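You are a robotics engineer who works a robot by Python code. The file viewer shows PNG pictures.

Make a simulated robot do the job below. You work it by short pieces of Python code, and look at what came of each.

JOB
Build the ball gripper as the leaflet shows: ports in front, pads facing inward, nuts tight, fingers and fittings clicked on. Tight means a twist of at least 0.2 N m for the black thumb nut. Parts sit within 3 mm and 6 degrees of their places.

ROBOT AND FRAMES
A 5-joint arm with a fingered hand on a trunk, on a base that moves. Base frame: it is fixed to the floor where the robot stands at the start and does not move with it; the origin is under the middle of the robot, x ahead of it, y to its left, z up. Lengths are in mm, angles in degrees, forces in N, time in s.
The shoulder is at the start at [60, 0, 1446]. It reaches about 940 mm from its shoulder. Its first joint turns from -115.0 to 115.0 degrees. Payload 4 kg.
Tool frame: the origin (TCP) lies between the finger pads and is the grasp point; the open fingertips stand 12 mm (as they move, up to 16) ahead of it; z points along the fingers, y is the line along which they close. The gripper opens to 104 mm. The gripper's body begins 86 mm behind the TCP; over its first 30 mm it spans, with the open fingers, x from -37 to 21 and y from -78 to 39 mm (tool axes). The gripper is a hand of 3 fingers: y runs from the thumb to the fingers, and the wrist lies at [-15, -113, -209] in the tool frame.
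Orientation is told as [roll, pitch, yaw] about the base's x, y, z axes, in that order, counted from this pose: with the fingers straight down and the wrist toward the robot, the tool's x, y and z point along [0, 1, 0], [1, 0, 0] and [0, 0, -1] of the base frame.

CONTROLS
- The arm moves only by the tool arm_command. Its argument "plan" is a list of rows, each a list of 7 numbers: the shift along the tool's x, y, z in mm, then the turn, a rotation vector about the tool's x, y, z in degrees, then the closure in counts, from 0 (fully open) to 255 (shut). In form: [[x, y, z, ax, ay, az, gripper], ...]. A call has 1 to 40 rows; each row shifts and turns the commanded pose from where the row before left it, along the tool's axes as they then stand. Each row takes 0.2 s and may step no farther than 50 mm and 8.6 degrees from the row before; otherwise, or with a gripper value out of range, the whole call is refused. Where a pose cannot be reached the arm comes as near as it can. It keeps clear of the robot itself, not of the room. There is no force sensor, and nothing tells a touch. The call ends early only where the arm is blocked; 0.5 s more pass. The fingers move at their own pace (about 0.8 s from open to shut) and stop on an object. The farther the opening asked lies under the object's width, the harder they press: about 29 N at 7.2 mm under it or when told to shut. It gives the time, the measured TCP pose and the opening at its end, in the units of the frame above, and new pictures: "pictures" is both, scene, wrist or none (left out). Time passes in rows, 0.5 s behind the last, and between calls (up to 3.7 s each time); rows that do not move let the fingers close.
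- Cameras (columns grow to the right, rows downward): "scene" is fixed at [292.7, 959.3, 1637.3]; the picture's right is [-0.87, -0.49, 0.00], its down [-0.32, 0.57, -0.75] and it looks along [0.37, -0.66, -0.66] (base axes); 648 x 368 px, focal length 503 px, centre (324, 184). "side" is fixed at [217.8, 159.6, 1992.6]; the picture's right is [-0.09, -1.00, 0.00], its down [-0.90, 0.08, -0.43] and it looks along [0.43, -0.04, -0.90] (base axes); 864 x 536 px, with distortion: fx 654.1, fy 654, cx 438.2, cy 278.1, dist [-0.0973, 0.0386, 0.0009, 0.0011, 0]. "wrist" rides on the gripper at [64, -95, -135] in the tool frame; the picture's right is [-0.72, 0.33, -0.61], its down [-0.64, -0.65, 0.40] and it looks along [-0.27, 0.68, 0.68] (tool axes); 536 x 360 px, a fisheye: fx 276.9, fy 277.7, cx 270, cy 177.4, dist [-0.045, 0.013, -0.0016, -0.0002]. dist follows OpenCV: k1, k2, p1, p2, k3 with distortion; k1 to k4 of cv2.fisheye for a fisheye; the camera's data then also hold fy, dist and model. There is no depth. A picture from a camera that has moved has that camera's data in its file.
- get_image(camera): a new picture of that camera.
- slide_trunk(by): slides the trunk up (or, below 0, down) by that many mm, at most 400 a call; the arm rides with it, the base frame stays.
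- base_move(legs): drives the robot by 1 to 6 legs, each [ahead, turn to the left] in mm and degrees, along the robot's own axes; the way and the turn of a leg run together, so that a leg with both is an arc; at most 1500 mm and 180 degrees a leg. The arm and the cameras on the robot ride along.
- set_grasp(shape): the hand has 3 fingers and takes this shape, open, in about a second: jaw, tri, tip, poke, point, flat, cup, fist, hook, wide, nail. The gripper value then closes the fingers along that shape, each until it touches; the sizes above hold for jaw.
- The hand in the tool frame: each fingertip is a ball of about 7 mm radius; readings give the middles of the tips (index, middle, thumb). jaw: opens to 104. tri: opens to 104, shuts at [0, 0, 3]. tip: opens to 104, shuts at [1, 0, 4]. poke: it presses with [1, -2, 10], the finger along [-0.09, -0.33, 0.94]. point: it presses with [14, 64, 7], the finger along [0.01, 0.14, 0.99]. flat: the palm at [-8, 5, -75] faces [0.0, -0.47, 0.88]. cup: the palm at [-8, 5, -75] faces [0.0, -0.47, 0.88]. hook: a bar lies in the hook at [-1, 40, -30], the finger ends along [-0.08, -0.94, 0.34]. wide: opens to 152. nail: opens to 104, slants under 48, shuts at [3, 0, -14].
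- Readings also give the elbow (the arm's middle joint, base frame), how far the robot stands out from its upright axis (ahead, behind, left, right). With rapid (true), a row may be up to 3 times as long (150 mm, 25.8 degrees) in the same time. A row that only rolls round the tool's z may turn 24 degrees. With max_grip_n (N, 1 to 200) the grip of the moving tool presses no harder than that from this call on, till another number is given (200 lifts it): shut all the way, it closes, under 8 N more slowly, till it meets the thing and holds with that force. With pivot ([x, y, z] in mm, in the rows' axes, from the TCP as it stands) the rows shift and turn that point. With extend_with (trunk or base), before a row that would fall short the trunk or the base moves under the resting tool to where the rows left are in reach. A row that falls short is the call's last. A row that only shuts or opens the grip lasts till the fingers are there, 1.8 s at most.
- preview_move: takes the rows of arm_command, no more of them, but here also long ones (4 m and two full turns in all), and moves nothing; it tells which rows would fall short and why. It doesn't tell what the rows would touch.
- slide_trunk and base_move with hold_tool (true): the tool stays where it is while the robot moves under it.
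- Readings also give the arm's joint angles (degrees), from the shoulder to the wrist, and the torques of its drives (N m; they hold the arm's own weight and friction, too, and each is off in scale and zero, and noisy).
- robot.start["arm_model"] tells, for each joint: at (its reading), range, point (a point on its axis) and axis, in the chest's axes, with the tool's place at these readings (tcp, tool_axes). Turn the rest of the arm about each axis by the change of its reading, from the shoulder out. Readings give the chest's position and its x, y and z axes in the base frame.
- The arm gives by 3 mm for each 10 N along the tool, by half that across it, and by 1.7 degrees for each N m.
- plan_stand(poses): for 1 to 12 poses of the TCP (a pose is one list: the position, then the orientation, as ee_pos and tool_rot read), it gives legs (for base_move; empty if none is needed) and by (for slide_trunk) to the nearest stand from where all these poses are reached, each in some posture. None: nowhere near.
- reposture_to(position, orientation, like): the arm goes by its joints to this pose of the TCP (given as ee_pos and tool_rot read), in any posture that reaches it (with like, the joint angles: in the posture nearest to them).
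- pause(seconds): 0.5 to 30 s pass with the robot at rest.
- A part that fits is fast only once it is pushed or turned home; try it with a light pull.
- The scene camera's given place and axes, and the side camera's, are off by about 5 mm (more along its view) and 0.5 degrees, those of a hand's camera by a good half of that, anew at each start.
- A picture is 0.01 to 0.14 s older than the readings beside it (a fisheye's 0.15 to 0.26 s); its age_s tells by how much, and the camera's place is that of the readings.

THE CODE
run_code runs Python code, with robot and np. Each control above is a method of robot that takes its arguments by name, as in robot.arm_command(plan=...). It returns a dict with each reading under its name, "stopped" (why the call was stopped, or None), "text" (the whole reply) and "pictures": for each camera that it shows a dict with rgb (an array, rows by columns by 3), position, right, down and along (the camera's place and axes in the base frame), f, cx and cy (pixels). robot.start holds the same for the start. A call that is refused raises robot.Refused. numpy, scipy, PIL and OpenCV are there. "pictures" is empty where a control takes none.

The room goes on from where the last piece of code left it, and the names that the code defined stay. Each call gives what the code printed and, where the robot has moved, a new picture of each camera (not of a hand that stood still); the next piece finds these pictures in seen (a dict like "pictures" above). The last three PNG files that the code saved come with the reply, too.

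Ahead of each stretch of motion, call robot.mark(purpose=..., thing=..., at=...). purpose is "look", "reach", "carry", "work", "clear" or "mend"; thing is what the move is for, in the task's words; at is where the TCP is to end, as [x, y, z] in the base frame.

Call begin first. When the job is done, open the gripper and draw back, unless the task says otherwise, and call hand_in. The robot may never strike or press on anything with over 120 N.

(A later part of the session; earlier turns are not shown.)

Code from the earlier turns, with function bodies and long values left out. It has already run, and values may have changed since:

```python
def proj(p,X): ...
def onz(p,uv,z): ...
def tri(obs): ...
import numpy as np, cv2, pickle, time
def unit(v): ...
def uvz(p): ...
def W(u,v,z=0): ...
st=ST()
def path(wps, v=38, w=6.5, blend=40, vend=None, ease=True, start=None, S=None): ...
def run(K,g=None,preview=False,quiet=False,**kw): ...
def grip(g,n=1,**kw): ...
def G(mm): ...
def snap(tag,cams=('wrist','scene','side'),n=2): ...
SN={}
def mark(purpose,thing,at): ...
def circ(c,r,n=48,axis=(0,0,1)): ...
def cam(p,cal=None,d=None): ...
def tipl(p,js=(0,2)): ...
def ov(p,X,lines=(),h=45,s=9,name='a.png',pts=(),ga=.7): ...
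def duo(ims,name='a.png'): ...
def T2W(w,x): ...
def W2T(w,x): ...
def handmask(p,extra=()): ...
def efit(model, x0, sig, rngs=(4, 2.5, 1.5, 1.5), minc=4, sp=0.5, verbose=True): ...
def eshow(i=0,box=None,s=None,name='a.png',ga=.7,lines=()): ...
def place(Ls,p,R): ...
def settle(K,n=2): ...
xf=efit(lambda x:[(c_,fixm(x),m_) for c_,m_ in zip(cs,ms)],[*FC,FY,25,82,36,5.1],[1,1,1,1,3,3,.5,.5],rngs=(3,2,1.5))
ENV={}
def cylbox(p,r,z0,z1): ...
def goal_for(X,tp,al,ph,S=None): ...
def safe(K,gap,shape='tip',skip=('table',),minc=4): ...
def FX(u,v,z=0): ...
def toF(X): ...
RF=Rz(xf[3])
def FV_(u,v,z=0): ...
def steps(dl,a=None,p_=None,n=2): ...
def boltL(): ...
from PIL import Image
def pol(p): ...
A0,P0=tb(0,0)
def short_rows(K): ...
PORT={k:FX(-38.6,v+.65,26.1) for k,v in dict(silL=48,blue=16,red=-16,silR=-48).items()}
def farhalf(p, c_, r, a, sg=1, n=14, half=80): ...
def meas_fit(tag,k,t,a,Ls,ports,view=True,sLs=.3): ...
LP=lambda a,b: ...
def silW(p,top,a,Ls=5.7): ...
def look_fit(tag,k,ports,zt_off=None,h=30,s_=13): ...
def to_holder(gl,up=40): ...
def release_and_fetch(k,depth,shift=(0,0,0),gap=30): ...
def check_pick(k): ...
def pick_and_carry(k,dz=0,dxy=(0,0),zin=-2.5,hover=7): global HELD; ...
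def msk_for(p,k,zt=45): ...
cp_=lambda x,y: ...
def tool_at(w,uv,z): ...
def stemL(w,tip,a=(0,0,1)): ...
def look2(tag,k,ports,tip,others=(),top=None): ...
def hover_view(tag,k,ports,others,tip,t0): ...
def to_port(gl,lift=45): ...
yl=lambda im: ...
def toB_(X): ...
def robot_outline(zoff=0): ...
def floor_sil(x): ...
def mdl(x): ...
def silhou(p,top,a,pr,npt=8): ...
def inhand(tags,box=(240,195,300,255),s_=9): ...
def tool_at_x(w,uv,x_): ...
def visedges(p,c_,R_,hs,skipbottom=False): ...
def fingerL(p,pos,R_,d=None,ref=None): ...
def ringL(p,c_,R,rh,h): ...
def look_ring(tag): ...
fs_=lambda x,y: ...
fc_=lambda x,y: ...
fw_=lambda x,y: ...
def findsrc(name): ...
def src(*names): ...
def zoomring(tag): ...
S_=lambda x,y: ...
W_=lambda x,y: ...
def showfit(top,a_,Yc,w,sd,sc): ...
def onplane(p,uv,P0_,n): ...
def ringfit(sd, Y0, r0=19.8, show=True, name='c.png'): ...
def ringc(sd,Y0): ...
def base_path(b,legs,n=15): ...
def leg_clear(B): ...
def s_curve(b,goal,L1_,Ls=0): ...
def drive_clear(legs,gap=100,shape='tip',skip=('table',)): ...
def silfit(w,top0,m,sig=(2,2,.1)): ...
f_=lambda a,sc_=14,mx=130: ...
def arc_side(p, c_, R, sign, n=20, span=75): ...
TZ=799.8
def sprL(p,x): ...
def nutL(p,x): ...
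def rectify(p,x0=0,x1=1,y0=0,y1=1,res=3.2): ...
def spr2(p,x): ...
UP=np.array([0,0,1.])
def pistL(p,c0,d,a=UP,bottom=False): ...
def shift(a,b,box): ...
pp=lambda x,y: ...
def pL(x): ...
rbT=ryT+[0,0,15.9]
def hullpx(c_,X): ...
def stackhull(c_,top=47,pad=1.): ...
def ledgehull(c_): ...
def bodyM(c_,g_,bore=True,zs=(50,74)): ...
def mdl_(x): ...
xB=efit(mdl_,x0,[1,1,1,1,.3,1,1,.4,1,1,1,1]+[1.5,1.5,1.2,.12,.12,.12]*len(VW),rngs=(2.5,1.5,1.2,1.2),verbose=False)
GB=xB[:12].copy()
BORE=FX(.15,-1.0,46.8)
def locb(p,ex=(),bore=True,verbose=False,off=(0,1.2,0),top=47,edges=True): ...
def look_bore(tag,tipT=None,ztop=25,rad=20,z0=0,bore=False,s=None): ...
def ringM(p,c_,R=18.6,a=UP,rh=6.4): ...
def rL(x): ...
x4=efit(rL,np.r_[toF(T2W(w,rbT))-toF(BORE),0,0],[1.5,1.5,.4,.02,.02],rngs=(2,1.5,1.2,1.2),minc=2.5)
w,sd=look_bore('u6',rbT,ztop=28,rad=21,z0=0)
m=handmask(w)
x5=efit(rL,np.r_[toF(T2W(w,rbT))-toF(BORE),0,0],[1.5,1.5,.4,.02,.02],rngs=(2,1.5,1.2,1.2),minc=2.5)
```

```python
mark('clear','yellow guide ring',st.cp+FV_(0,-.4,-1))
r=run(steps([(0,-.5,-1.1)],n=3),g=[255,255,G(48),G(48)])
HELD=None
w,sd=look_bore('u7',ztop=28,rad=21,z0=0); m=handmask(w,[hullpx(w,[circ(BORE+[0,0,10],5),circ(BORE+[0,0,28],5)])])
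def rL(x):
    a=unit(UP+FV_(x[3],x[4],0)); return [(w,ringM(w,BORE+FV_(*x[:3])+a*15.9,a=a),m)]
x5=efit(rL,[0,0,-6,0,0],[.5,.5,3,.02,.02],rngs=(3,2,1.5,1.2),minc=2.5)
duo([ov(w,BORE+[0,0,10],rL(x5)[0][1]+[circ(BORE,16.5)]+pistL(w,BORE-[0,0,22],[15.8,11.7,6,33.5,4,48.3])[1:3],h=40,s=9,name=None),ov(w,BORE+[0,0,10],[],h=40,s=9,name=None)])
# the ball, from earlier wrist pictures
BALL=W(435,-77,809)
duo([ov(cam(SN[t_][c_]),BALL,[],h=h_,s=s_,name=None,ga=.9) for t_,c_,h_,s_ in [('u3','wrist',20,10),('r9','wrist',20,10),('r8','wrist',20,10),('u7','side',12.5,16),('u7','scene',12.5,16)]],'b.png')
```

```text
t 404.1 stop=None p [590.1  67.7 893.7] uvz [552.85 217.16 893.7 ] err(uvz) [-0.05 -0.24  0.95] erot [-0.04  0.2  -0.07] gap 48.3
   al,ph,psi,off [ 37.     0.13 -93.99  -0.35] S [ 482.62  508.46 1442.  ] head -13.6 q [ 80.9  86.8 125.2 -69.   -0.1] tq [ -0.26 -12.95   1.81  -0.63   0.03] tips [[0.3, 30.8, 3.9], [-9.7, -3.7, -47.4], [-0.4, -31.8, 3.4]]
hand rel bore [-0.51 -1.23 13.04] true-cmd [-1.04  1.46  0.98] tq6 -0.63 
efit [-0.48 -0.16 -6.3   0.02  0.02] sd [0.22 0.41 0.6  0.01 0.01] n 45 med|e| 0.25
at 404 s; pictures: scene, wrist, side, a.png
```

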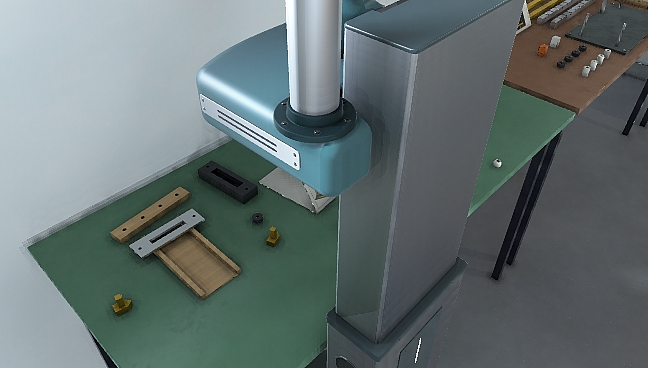

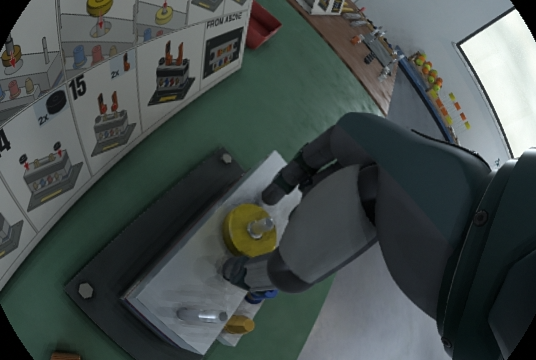

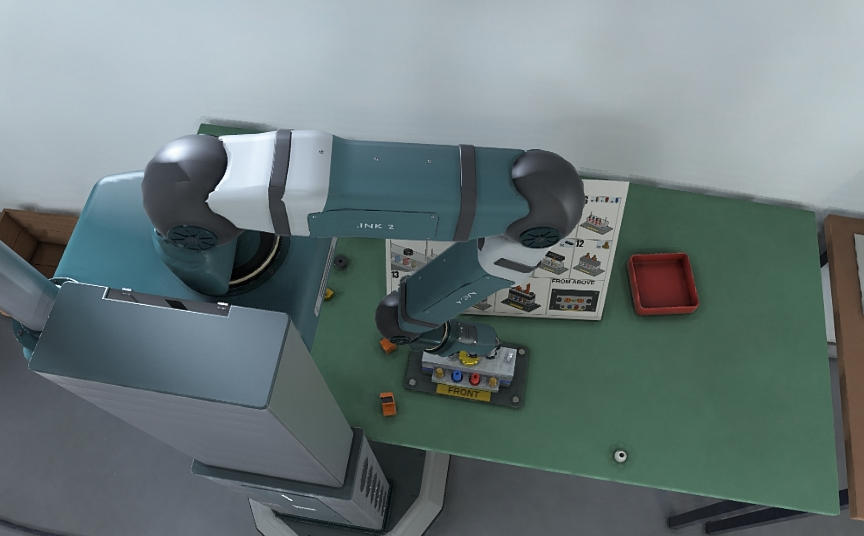

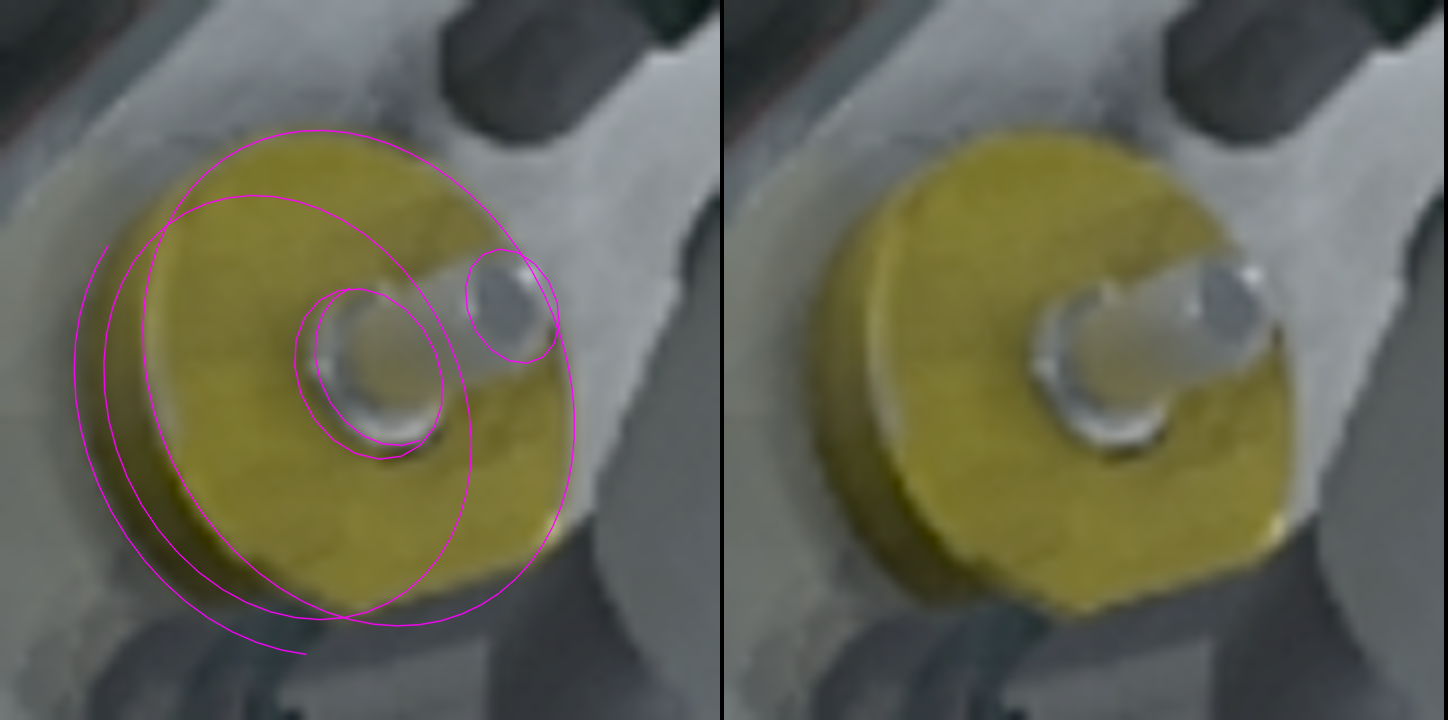

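```python
BALL=W(435,-77,809)
ims=[cv2.resize(ov(cam(SN[t_][c_]),BALL,[],h=h_,s=s_,name=None,ga=.9),(380,380)) for t_,c_,h_,s_ in [('u3','wrist',20,10),('r9','wrist',20,10),('r8','wrist',20,10),('u7','side',12.5,16),('u7','scene',12.5,16)]]
duo(ims,'a.png')
w_=cam(SN['t8']['wrist']); Image.fromarray(rectify(w_,.3,.7,.36,.72,res=6)).save('c.png')
```

```text
at 404 s; pictures: a.png, c.png
```

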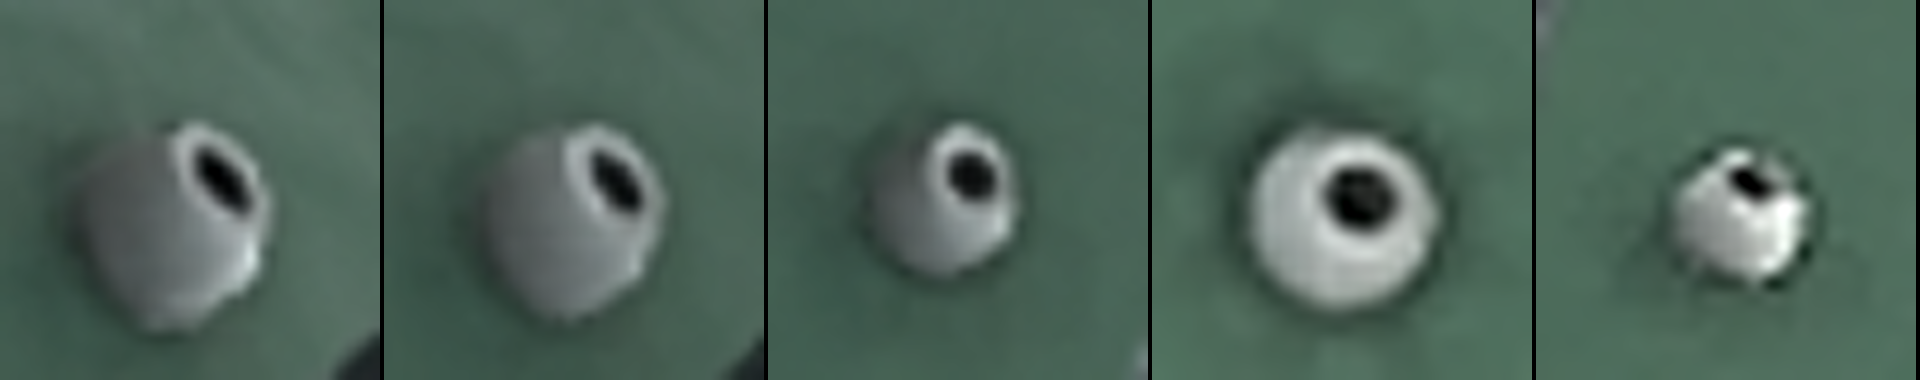

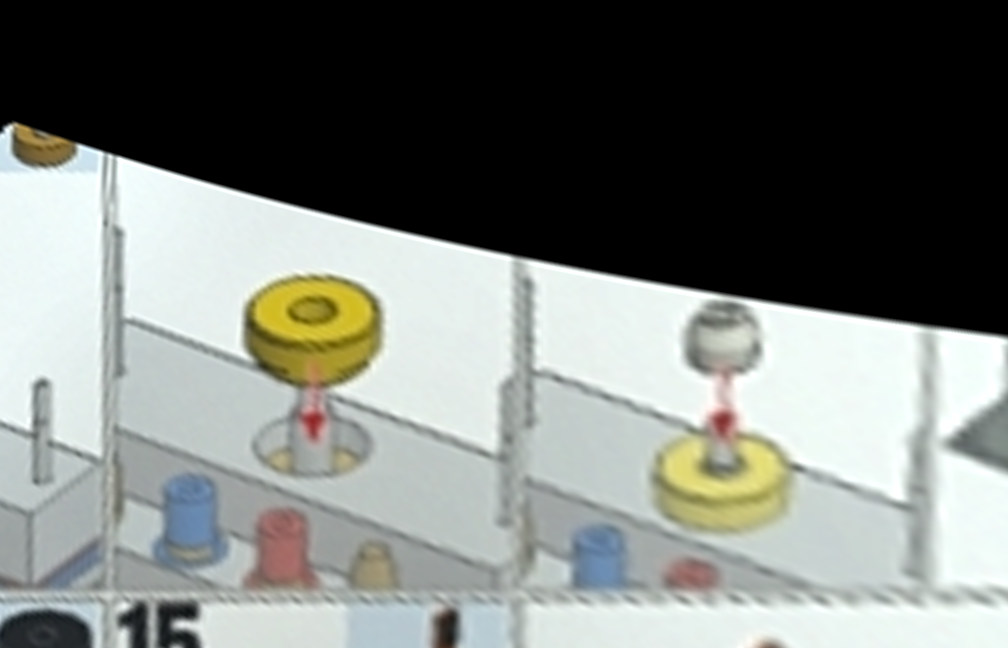

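```python
def ballL(p,c_,Rb,h,rh,a=UP):
    d=unit(c_-p['position']); S=circ(c_,Rb,60,axis=d); k=np.abs((S-c_)@a)<h/2-.3
    segs=[]; idx=np.where(k)[0]
    for grp in np.split(idx,np.where(np.diff(idx)>1)[0]+1):
        if len(grp)>2: segs.append(grp)
    return S,segs
def ballM(p,c_,Rb,h,rh,a=UP):
    d=unit(c_-p['position']); n=unit(np.cross(a,d)); u_=np.cross(d,n); s_=abs(u_@a)
    tm=np.arcsin(min(1,(h/2-.5)/(Rb*max(s_,1e-3)))); t=np.linspace(-tm,tm,14)
    L=[c_+Rb*(sg*np.outer(np.cos(t),n)+np.outer(np.sin(t),u_)) for sg in (1,-1)]
    rf=np.sqrt(max(Rb**2-h*h/4,1)); L+=[circ(c_+a*h/2,rh,18,axis=a),circ(c_+a*h/2,rf,22,axis=a)]
    return L
views=[cam(SN[t_][c_]) for t_,c_ in [('u3','wrist'),('r9','wrist'),('r8','wrist'),('u7','side'),('u7','scene')]]
def mdl_(x): return [(p,ballM(p,W(x[0],x[1],TZ+x[3]/2)+np.r_[x[5+2*i:7+2*i],0],x[2],x[3],x[4]),None) for i,p in enumerate(views)]
xb=efit(mdl_,[434,-77,10.7,16.5,4.1]+[0]*10,[3,3,1,2,.7]+[1.3]*10,rngs=(2.5,2,1.5,1.2),minc=3)
duo([cv2.resize(eshow(i,name=None),(380,380)) for i in range(5)])
BALL=W(xb[0],xb[1],TZ+xb[3]/2); print(pol(BALL))
```

```text
efit [435.62 -73.34   9.33  17.15   3.64   2.82   2.8    0.22   0.63   2.57  -2.5   -2.35  -2.18  -2.78   1.84] sd [0.58 0.6  0.07 0.16 0.09 0.59 0.6  0.59 0.59 0.59 0.59 0.6  0.6  0.62 0.65] n 345 med|e| 0.18
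[583.69 -94.62 808.37]
at 404 s; pictures: a.png
```

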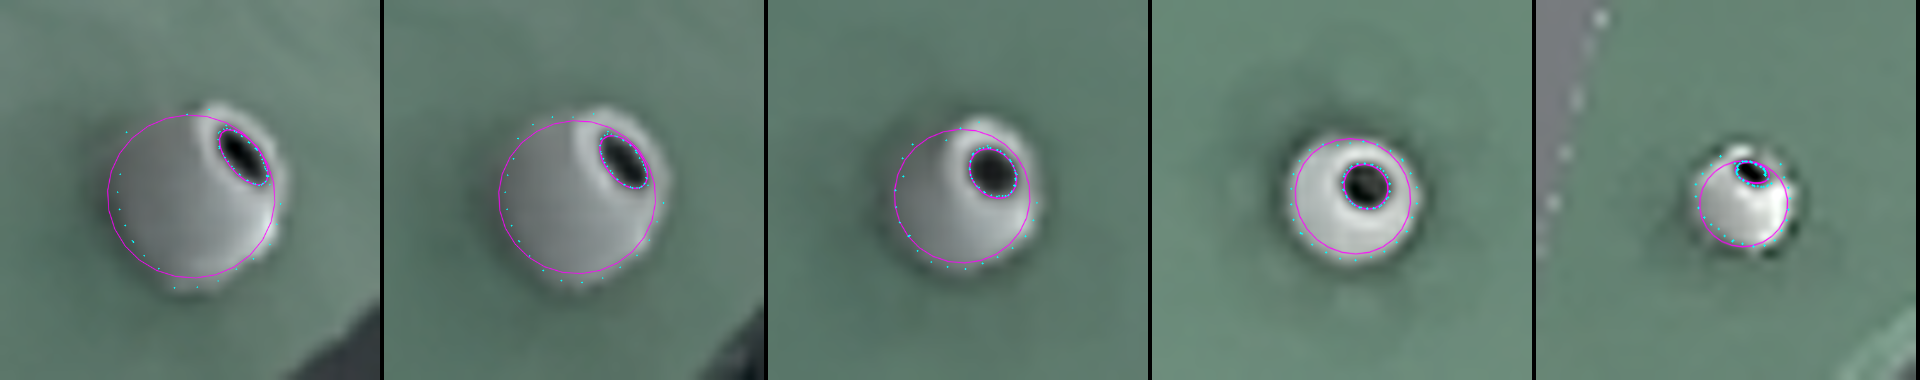

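```python
ENV['yelp']=cylbox(BORE,19,880,891)
BALL=W(435,-75.3,TZ+8.6); ENV['ball']=cylbox(BALL,10.5,800,817)
gl=goal_for(BALL,[.5,.3,4.8],A0,P0)-FV_(-.5,0,0)
wps=[(st.cp+FV_(-4,0,32),A0,P0),(W(490,175,922),A0,P0),(W(445,20,890),A0,P0),(gl+[0,0,35],A0,P0),(gl+[0,0,6],A0,P0)]
K=settle(path(wps,v=45,w=7,blend=[15,45,60,22]),3)
ok=safe(K[1:],44,minc=3,skip=('table','ball')); b_,t=short_rows(K); print(t,len(K))
if ok and not b_:
    mark('reach','white ball',gl); r=run(K,g=[G(48),G(46),G(42)]+[G(36)]*(len(K)-3))
    s=snap('v1',n=5); w=cam(s['wrist']); sd=cam(s['side']); sc=cam(s['scene'])
    L=lambda p:ballM(p,BALL,10.6,17.2,4)+tipl(w)
    duo([ov(w,BALL,L(w),h=40,s=9,name=None),ov(w,BALL,[],h=24,s=15,name=None,ga=.8),ov(sc,BALL+[0,0,10],L(sc),h=20,s=15,name=None,ga=.8)])
```

```text
clear [(15.1, 'studR', 'index', 0), (16.5, 'rod', 'thumb', 0), (20.6, 'yelp', 'thumb', 0), (29.4, 'silRp', 'index', 0)] reach 627 n 13 OK (array([ 86.,  79.,  64., -67.,  -0.]), array([ 97.,  98., 129., -20.,  -0.]))
every row is in reach 14
t 407.0 stop=None p [ 400.8 -185.8  819.7] uvz [435.1  -76.49 819.7 ] err(uvz) [ 0.06 -1.55  0.5 ] erot [ 0.19 -0.12 -0.25] gap 35.6
   al,ph,psi,off [  36.8     0.29 -111.01   -0.09] S [ 482.65  508.36 1442.  ] head -13.6 q [ 97.5  98.1  64.6 -19.6   0.2] tq [ -0.41 -18.17  -4.1   -0.61   0.  ] tips [[0.4, 24.8, 4.6], [-9.3, -4.7, -46.5], [-0.1, -25.9, 3.4]]
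at 407 s; pictures: scene, wrist, side
```

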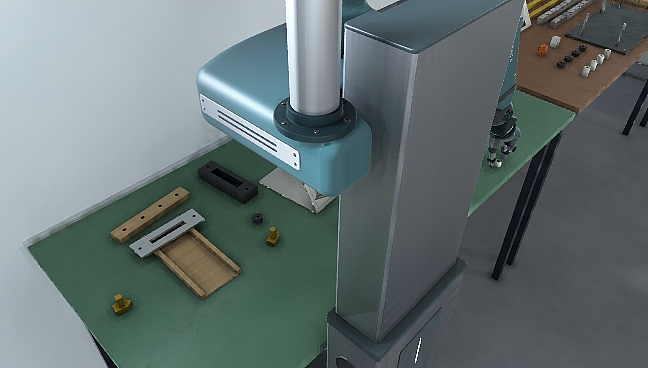

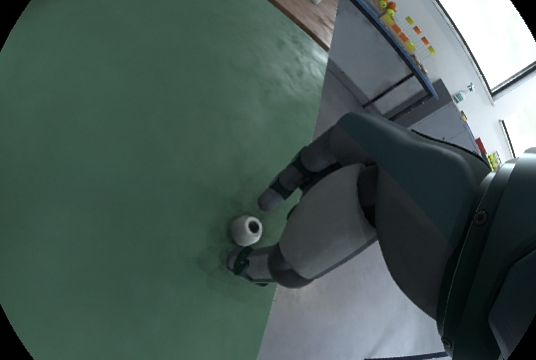

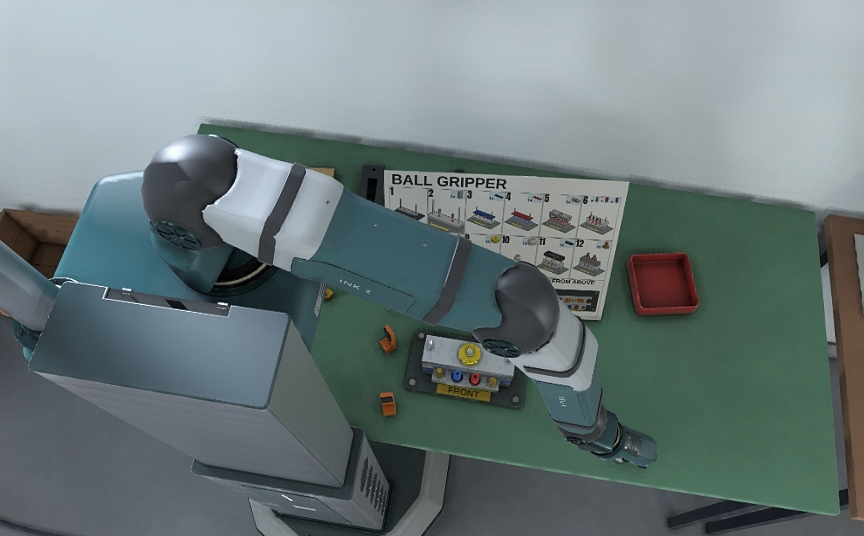

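```python
L=lambda p:ballM(p,BALL,10.6,17.2,4)+tipl(w)
ims=[ov(w,BALL,L(w),h=32,s=9,name=None),ov(w,BALL,[],h=22,s=13,name=None,ga=.8),ov(sc,BALL+[0,0,10],L(sc),h=19,s=15,name=None,ga=.8)]
print([i.shape for i in ims]); duo(ims,'v1.png')
```

```text
[(576, 576, 3), (572, 572, 3), (570, 570, 3)]
at 407 s; pictures: v1.png
```

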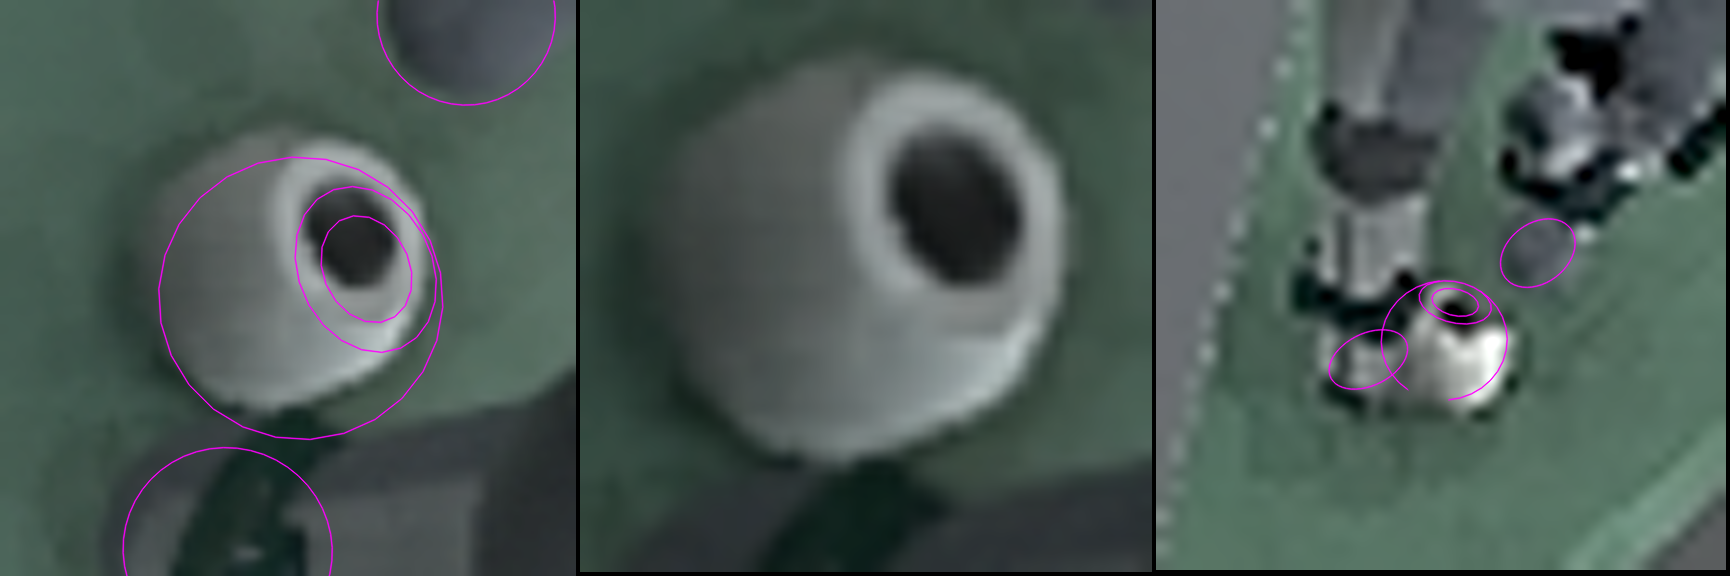

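```python
def ballM(p,c_,a=UP,Rb=10.5,h=17.2,rh=4.1,rf=6.9):
    d=unit(c_-p['position']); n=unit(np.cross(a,d)); u_=np.cross(d,n); t=np.linspace(-.6,.6,12)
    return [c_+Rb*(sg*np.outer(np.cos(t),n)+np.outer(np.sin(t),u_)) for sg in (1,-1)]+[circ(c_+a*h/2,rh,24,axis=a),circ(c_+a*h/2,rf,30,axis=a)]
m=handmask(w)
x=efit(lambda x:[(w,ballM(w,BALL+x[:3],UP,x[3],x[4],x[5],x[6]),None)],np.r_[w['tR']@[2.2,1.3,0],10.5,17.2,4.1,6.9],[2,2,.1,.5,1,.5,.7],rngs=(2,1.5,1.2),minc=2.5); BD_=x[3:7]; B1=BALL+x[:3]
e=W2T(w,B1); print(uvz(B1),e); eshow(0,name='v1.png')
d_=st.cR@np.array([e[0]-.6,(e[1]-.2),0]); d_[2]=-6.3
K=settle(np.array([np.r_[st.cp+d_*[.8,.8,.5],A0,P0],np.r_[st.cp+d_,A0,P0]]),3)
mark('reach','white ball',K[-1,:3]); r=run(K,g=[G(36),G(32),G(30),G(30),G(30)])
s=snap('v2',('wrist','scene'),n=4); w=cam(s['wrist']); m=handmask(w)
x=efit(lambda x:[(w,ballM(w,B1+x,UP,*BD_),None)],np.zeros(3),[2,2,.1],rngs=(3,2,1.5,1.2),minc=2.5); B2=B1+x
print(uvz(B2),W2T(w,B2)); eshow(0,name='v2.png',box=(215,190,295,270),s=9,lines=tipl(w))
```

```text
efit [ 1.78 -2.13 -0.   10.13 17.69  4.08  6.76] sd [0.21 0.16 0.1  0.08 0.61 0.07 0.07] n 80 med|e| 0.11
[437.27 -76.9  808.4 ] [ 2.18  0.2  11.3 ]
t 408.4 stop=None p [ 401.9 -185.1  812.9] uvz [435.98 -75.53 812.9 ] err(uvz) [-0.62 -0.42  0.  ] erot [ 0.18 -0.22 -0.3 ] gap 31.0
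   al,ph,psi,off [  36.8     0.29 -110.98    0.03] S [ 482.65  508.36 1442.  ] head -13.6 q [ 97.3  99.4  62.9 -19.3   0.3] tq [ -0.31 -18.55  -4.21  -0.64   0.01] tips [[-0.1, 22.3, 3.8], [-9.4, -2.1, -47.0], [0.0, -23.4, 2.7]]
efit [-0.05  1.99 -0.01] sd [0.1  0.08 0.1 ] n 79 med|e| 0.13
[436.71 -74.99 808.39] [ 0.65 -0.61  4.51]
at 408 s; pictures: scene, wrist, side, v1.png, v2.png
```

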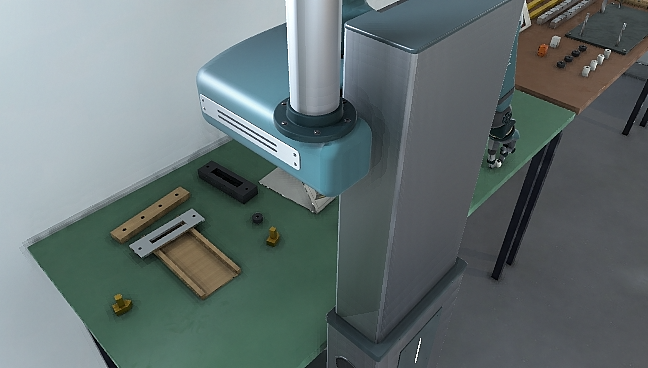

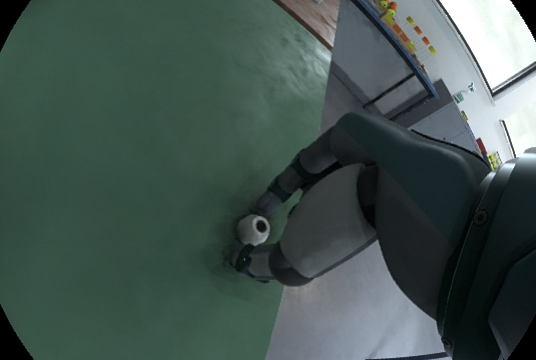

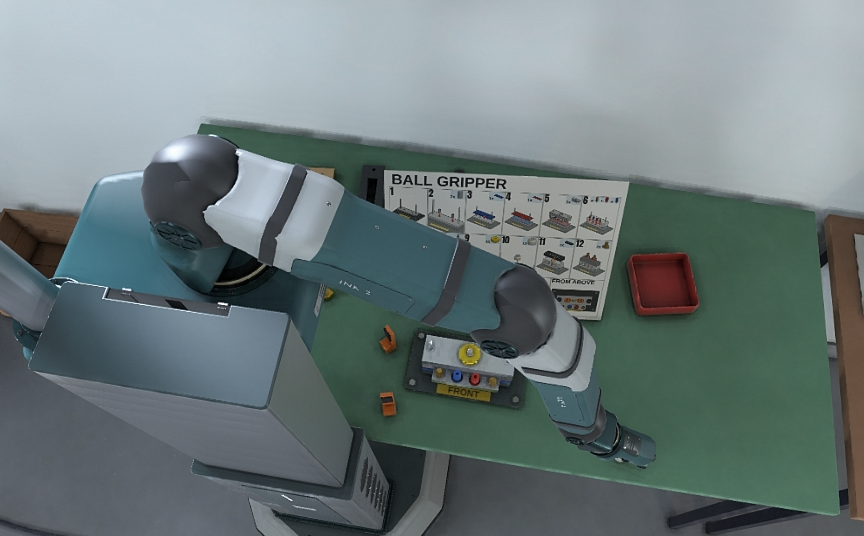

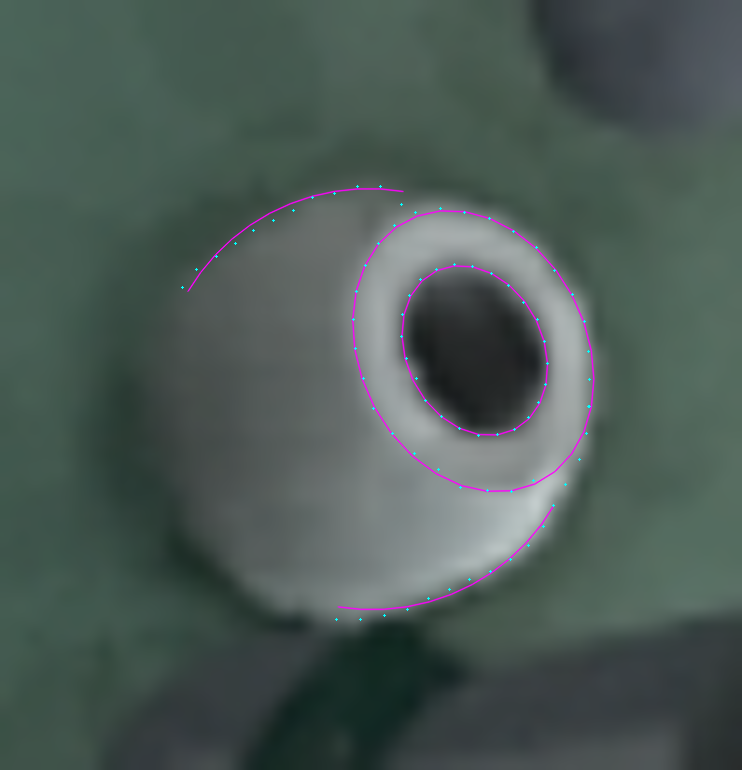

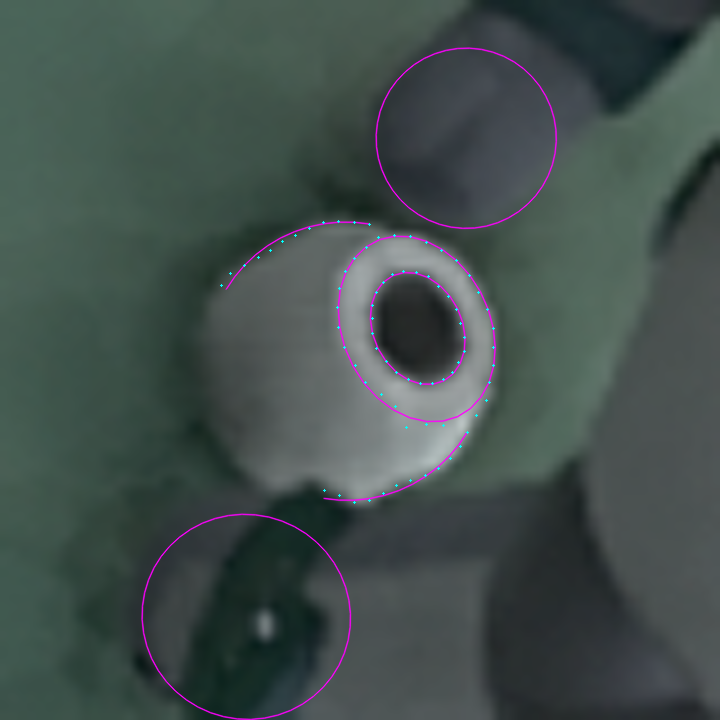

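```python
w2=w; r=grip(255,max_grip_n=6)
s=snap('v3',('wrist',),n=4); w=cam(s['wrist']); m=handmask(w)
def topM(p,c_,a): return ballM(p,c_,a,*BD_)[2:]+[L_ for L_ in ballM(p,c_,a,*BD_)[:2] if proj(p,L_)[:,1].mean()<proj(p,c_)[0,1]]
x=efit(lambda x:[(w,topM(w,B2+x[:3],unit(UP+np.r_[x[3:5],0])),None)],np.zeros(5),[2,2,.2,.03,.03],rngs=(3,2,1.5,1.2),minc=2.5); B3=B2+x[:3]
baT=W2T(w,B3); print(uvz(B3),baT); eshow(0,name='v3.png',box=(215,190,295,270),s=9,lines=tipl(w))
```

```text
t 409.9 stop=None p [ 403.6 -186.9  814.1] uvz [438.09 -76.84 814.1 ] err(uvz) [ 1.48 -1.72  1.2 ] erot [ 0.08 -0.21 -0.3 ] gap 13.1
   al,ph,psi,off [  36.9     0.51 -110.71   -0.13] S [ 482.69  508.58 1442.  ] head -13.6 q [ 97.3  99.3  63.  -19.3   0.3] tq [ -0.3  -17.87  -3.29  -0.41   0.01] tips [[1.0, 11.4, 3.7], [-9.2, -3.0, -52.4], [-0.4, -17.3, 3.1]]
efit [ 1.7   2.29 -0.03  0.   -0.01] sd [0.19 0.16 0.2  0.01 0.02] n 60 med|e| 0.14
[437.76 -72.34 808.36] [-0.83 -4.42  5.74]
at 410 s; pictures: scene, wrist, side, v3.png
```

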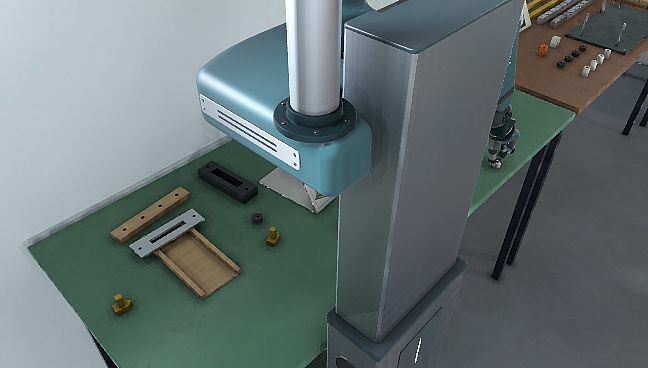

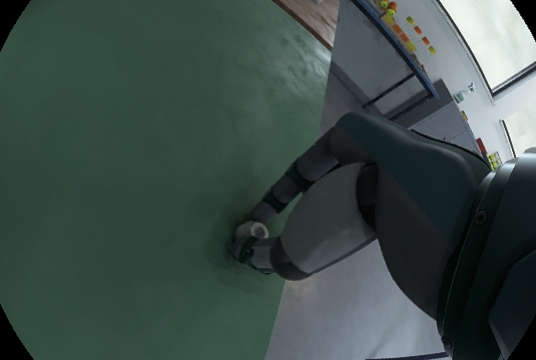

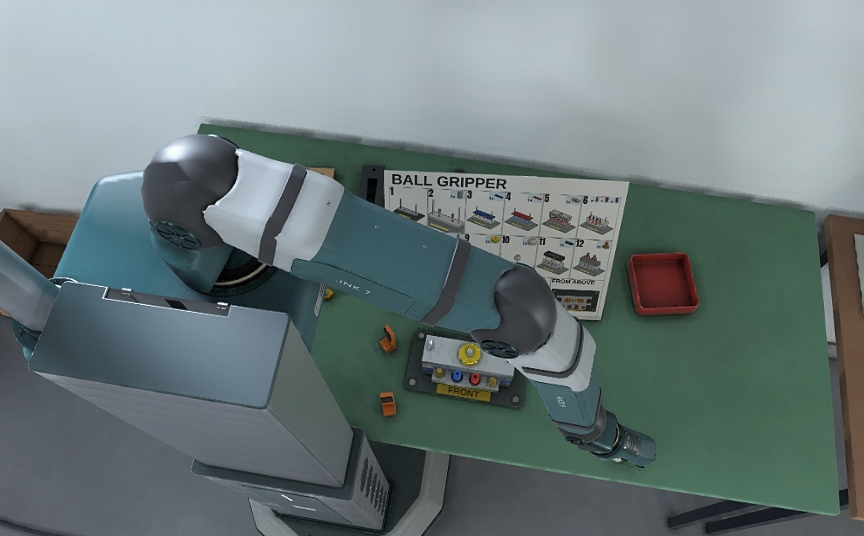

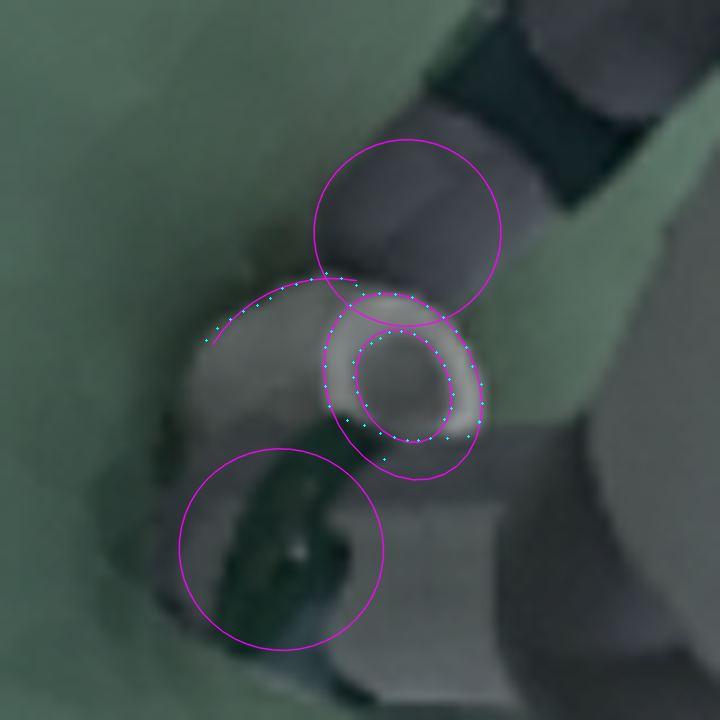

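```python
mark('carry','white ball',BORE+[0,0,25])
r=run(steps([(0,0,3),(0,0,8)],n=2))
w3=w; s=snap('v4',('wrist','scene'),n=4); w=cam(s['wrist']); sc=cam(s['scene'])
c0=T2W(w,baT)
x=efit(lambda x:[(w,topM(w,c0+x[:3],unit(UP+np.r_[x[3:5],0])),None)],np.zeros(5),[2,2,.5,.04,.04],rngs=(3,2,1.5,1.2),minc=2.5); B4=c0+x[:3]
print(W2T(w,B4),w['tR'].T@unit(UP+np.r_[x[3:5],0])); duo([eshow(0,name=None,box=(225,200,290,265),s=10,lines=tipl(w)),ov(sc,B4,[],h=20,s=16,name=None,ga=.8)],'v4.png')
```

```text
t 411.1 stop=None p [ 402.1 -185.1  820.9] uvz [436.18 -75.48 820.9 ] err(uvz) [-0.43 -0.37  0.  ] erot [ 0.08 -0.21 -0.3 ] gap 11.5
   al,ph,psi,off [  36.9     0.31 -110.96    0.02] S [ 482.65  508.36 1442.  ] head -13.6 q [ 97.3  97.9  64.8 -19.7   0.3] tq [ -0.35 -18.39  -4.28  -0.57   0.  ] tips [[1.1, 8.9, 3.6], [-8.6, -2.8, -57.1], [0.0, -14.7, 2.1]]
efit [-0.63  1.77 -0.1   0.   -0.06] sd [0.36 0.29 0.48 0.02 0.02] n 43 med|e| 0.23
[-2.06 -5.85  5.84] [ 0.03  0.05 -1.  ]
at 411 s; pictures: scene, wrist, side, v4.png
```

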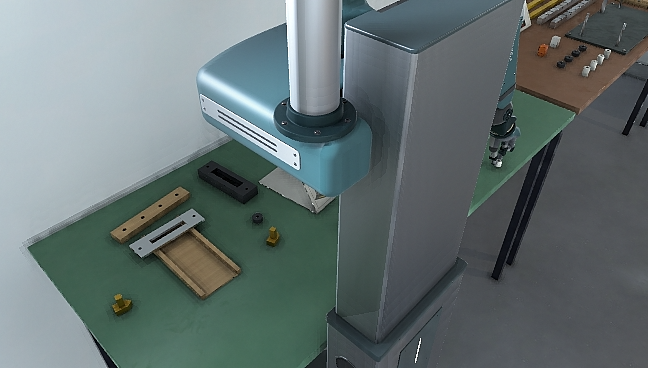

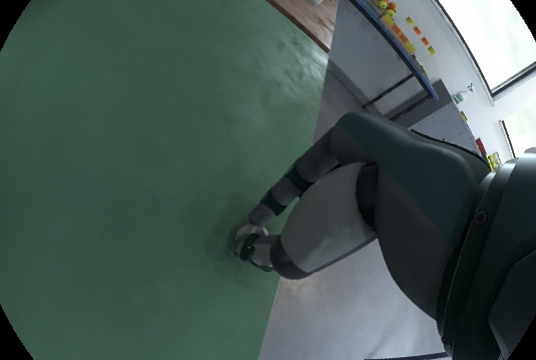

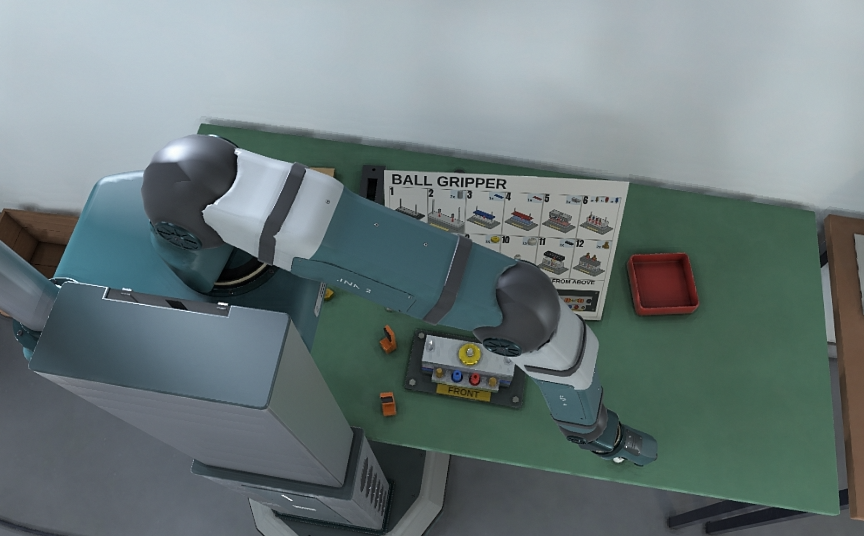

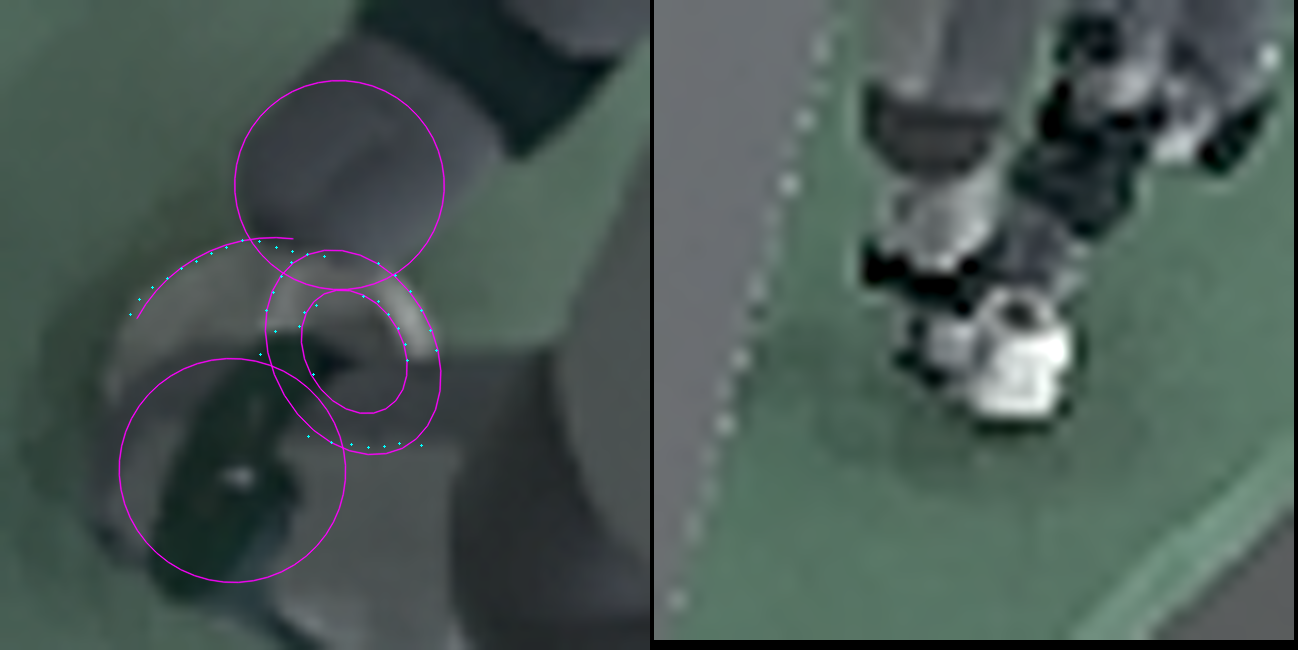

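```python
mark('mend','white ball',st.cp+[0,0,-2])
r=run(steps([(0,0,-2)],n=2),g=G(34))
s=snap('v5',n=6); w=cam(s['wrist']); sc=cam(s['scene']); sd=cam(s['side'])
duo([ov(w,B2,ballM(w,B2,UP,*BD_)+tipl(w),h=32,s=9,name=None),ov(sc,B2,ballM(sc,B2,UP,*BD_)+tipl(w),h=18,s=16,name=None,ga=.8),ov(sd,B2,ballM(sd,B2,UP,*BD_),h=18,s=16,name=None,ga=.8)],'v5.png')
```

```text
t 412.2 stop=None p [ 401.2 -184.2  818.7] uvz [435.07 -74.84 818.7 ] err(uvz) [-1.53  0.27 -0.2 ] erot [ 0.18 -0.22 -0.4 ] gap 34.2
   al,ph,psi,off [  36.8     0.3  -111.08    0.03] S [ 482.65  508.36 1442.  ] head -13.6 q [ 97.4  98.4  64.4 -19.7   0.3] tq [ -0.29 -18.86  -4.3   -0.66   0.05] tips [[-0.2, 24.2, 3.5], [-8.5, -3.1, -52.0], [0.2, -25.7, 2.0]]
at 412 s; pictures: scene, wrist, side, v5.png
```

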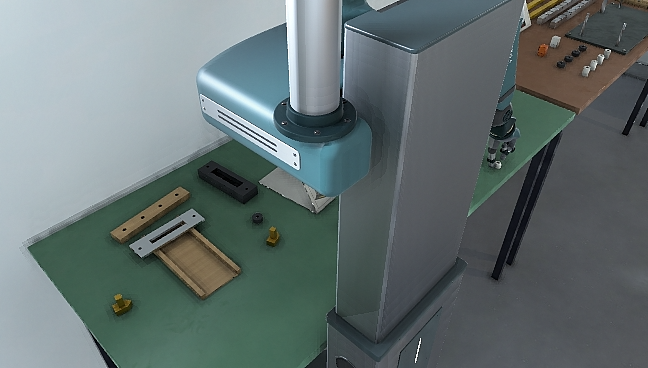

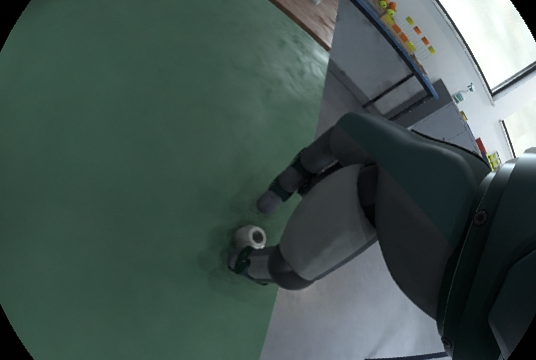

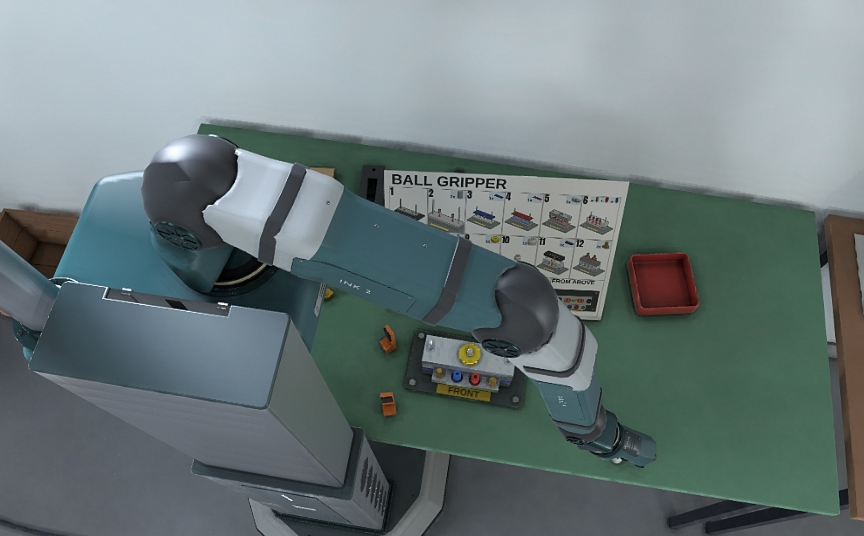

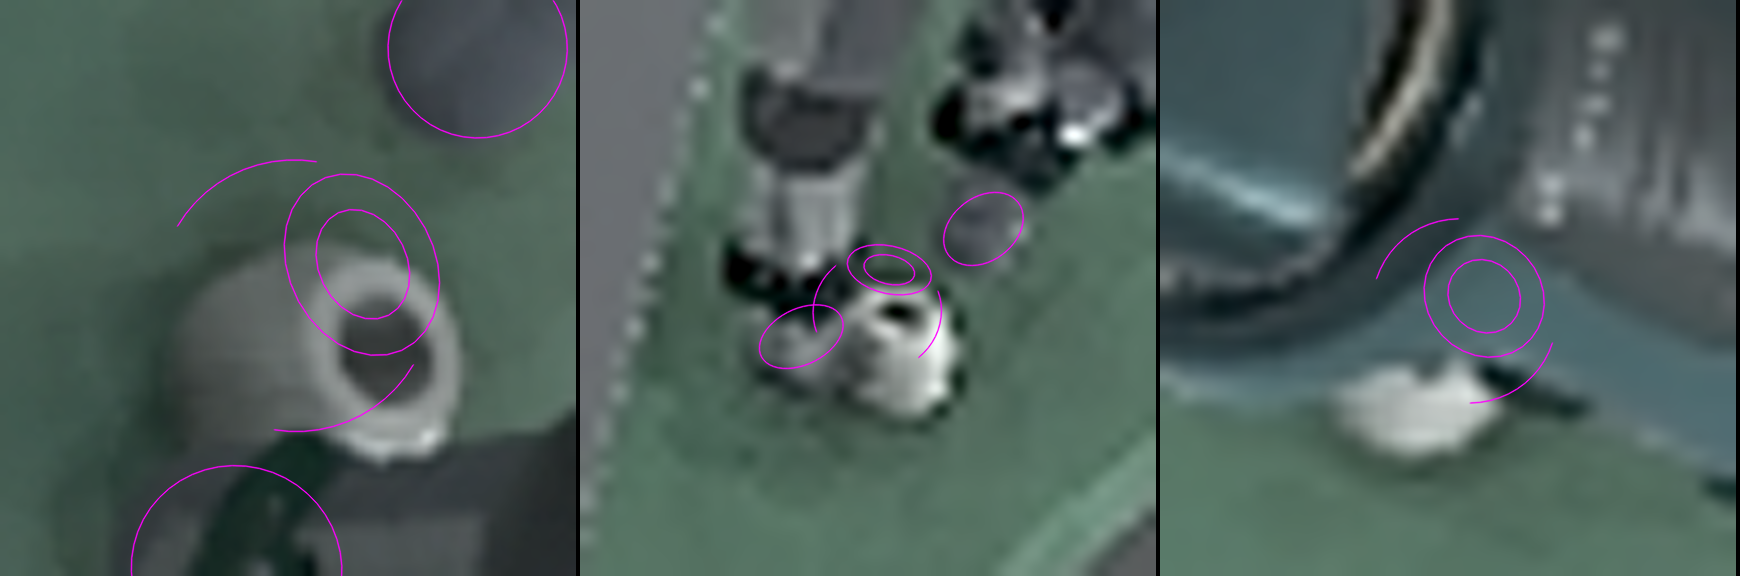

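```python
def darkc(p,q,r=3):
    I=np.asarray(p['rgb'],float).mean(2); x0,y0=int(round(q[0])),int(round(q[1])); Y,X=np.mgrid[y0-r:y0+r+1,x0-r:x0+r+1]; v=I[Y,X]
    wt=np.clip(np.percentile(v,65)-v,0,None)*(np.hypot(X-q[0],Y-q[1])<r-.8); return np.array([(wt*X).sum(),(wt*Y).sum()])/wt.sum()
for t_,Bg in (('v1',B1),('v2',B2),('v5',B2+w['tR']@[-4.5,-4.5,0])):
    w_=cam(SN[t_]['wrist']); sc_=cam(SN[t_]['scene'])
    x=efit(lambda x:[(w_,topM(w_,Bg+x,UP)[:2],None)],np.zeros(3),[2,2,.05],rngs=(3,2,1.5,1.2),minc=2.5,verbose=False); T_=Bg+x+[0,0,BD_[1]/2]
    qs=proj(sc_,T_)[0]+[0,.6]; qs=darkc(sc_,qs); qs=darkc(sc_,qs)
    X,e=tri([(w_,proj(w_,T_)[0]),(sc_,qs)]); print(t_,'wrist-only',uvz(T_),'scene px off',qs-proj(sc_,T_)[0],'tri',uvz(X),e,'in tool',W2T(w_,X),'scene on z',uvz(onz(sc_,qs,817.3)))
sd_=cam(SN['u7']['side']); sc_=cam(SN['u7']['scene']); T_=B1+[0,0,8.8]
a=darkc(sd_,proj(sd_,T_+FV_(-3,0,0))[0],4); a=darkc(sd_,a,4); b=darkc(sc_,proj(sc_,T_)[0]+[0,.6]); b=darkc(sc_,b); X,e=tri([(sd_,a),(sc_,b)]); print('side+scene',uvz(X),e)
duo([ov(cam(SN[t_]['scene']),B2+[0,0,10],tipl(cam(SN[t_]['wrist'])),h=18,s=12,name=None,ga=.7) for t_ in ('v1','v2','v4','v5')],'v6.png')
```

```text
v1 wrist-only [437.29 -76.93 817.25] scene px off [0.01 0.71] tri [436.65 -77.69 815.18] [-0.71  0.39  0.17 -0.12] in tool [1.67 1.03 4.52] scene on z [435.68 -74.12 817.3 ]
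v2 wrist-only [436.72 -74.99 817.24] scene px off [0.1  0.14] tri [436.46 -75.31 816.73] [-0.02  0.01  0.   -0.  ] in tool [ 0.46 -0.29 -3.83] scene on z [436.18 -74.55 817.3 ]
v5 wrist-only [432.8  -69.79 817.24] scene px off [ 0.26 -0.27] tri [432.71 -69.96 817.75] [ 0.64 -0.35 -0.15  0.1 ] in tool [-2.89 -4.59  0.96] scene on z [432.87 -71.23 817.3 ]
side+scene [434.74 -76.17 816.31] [-0.04 -0.32  0.2   0.09]
at 412 s; pictures: v6.png
```

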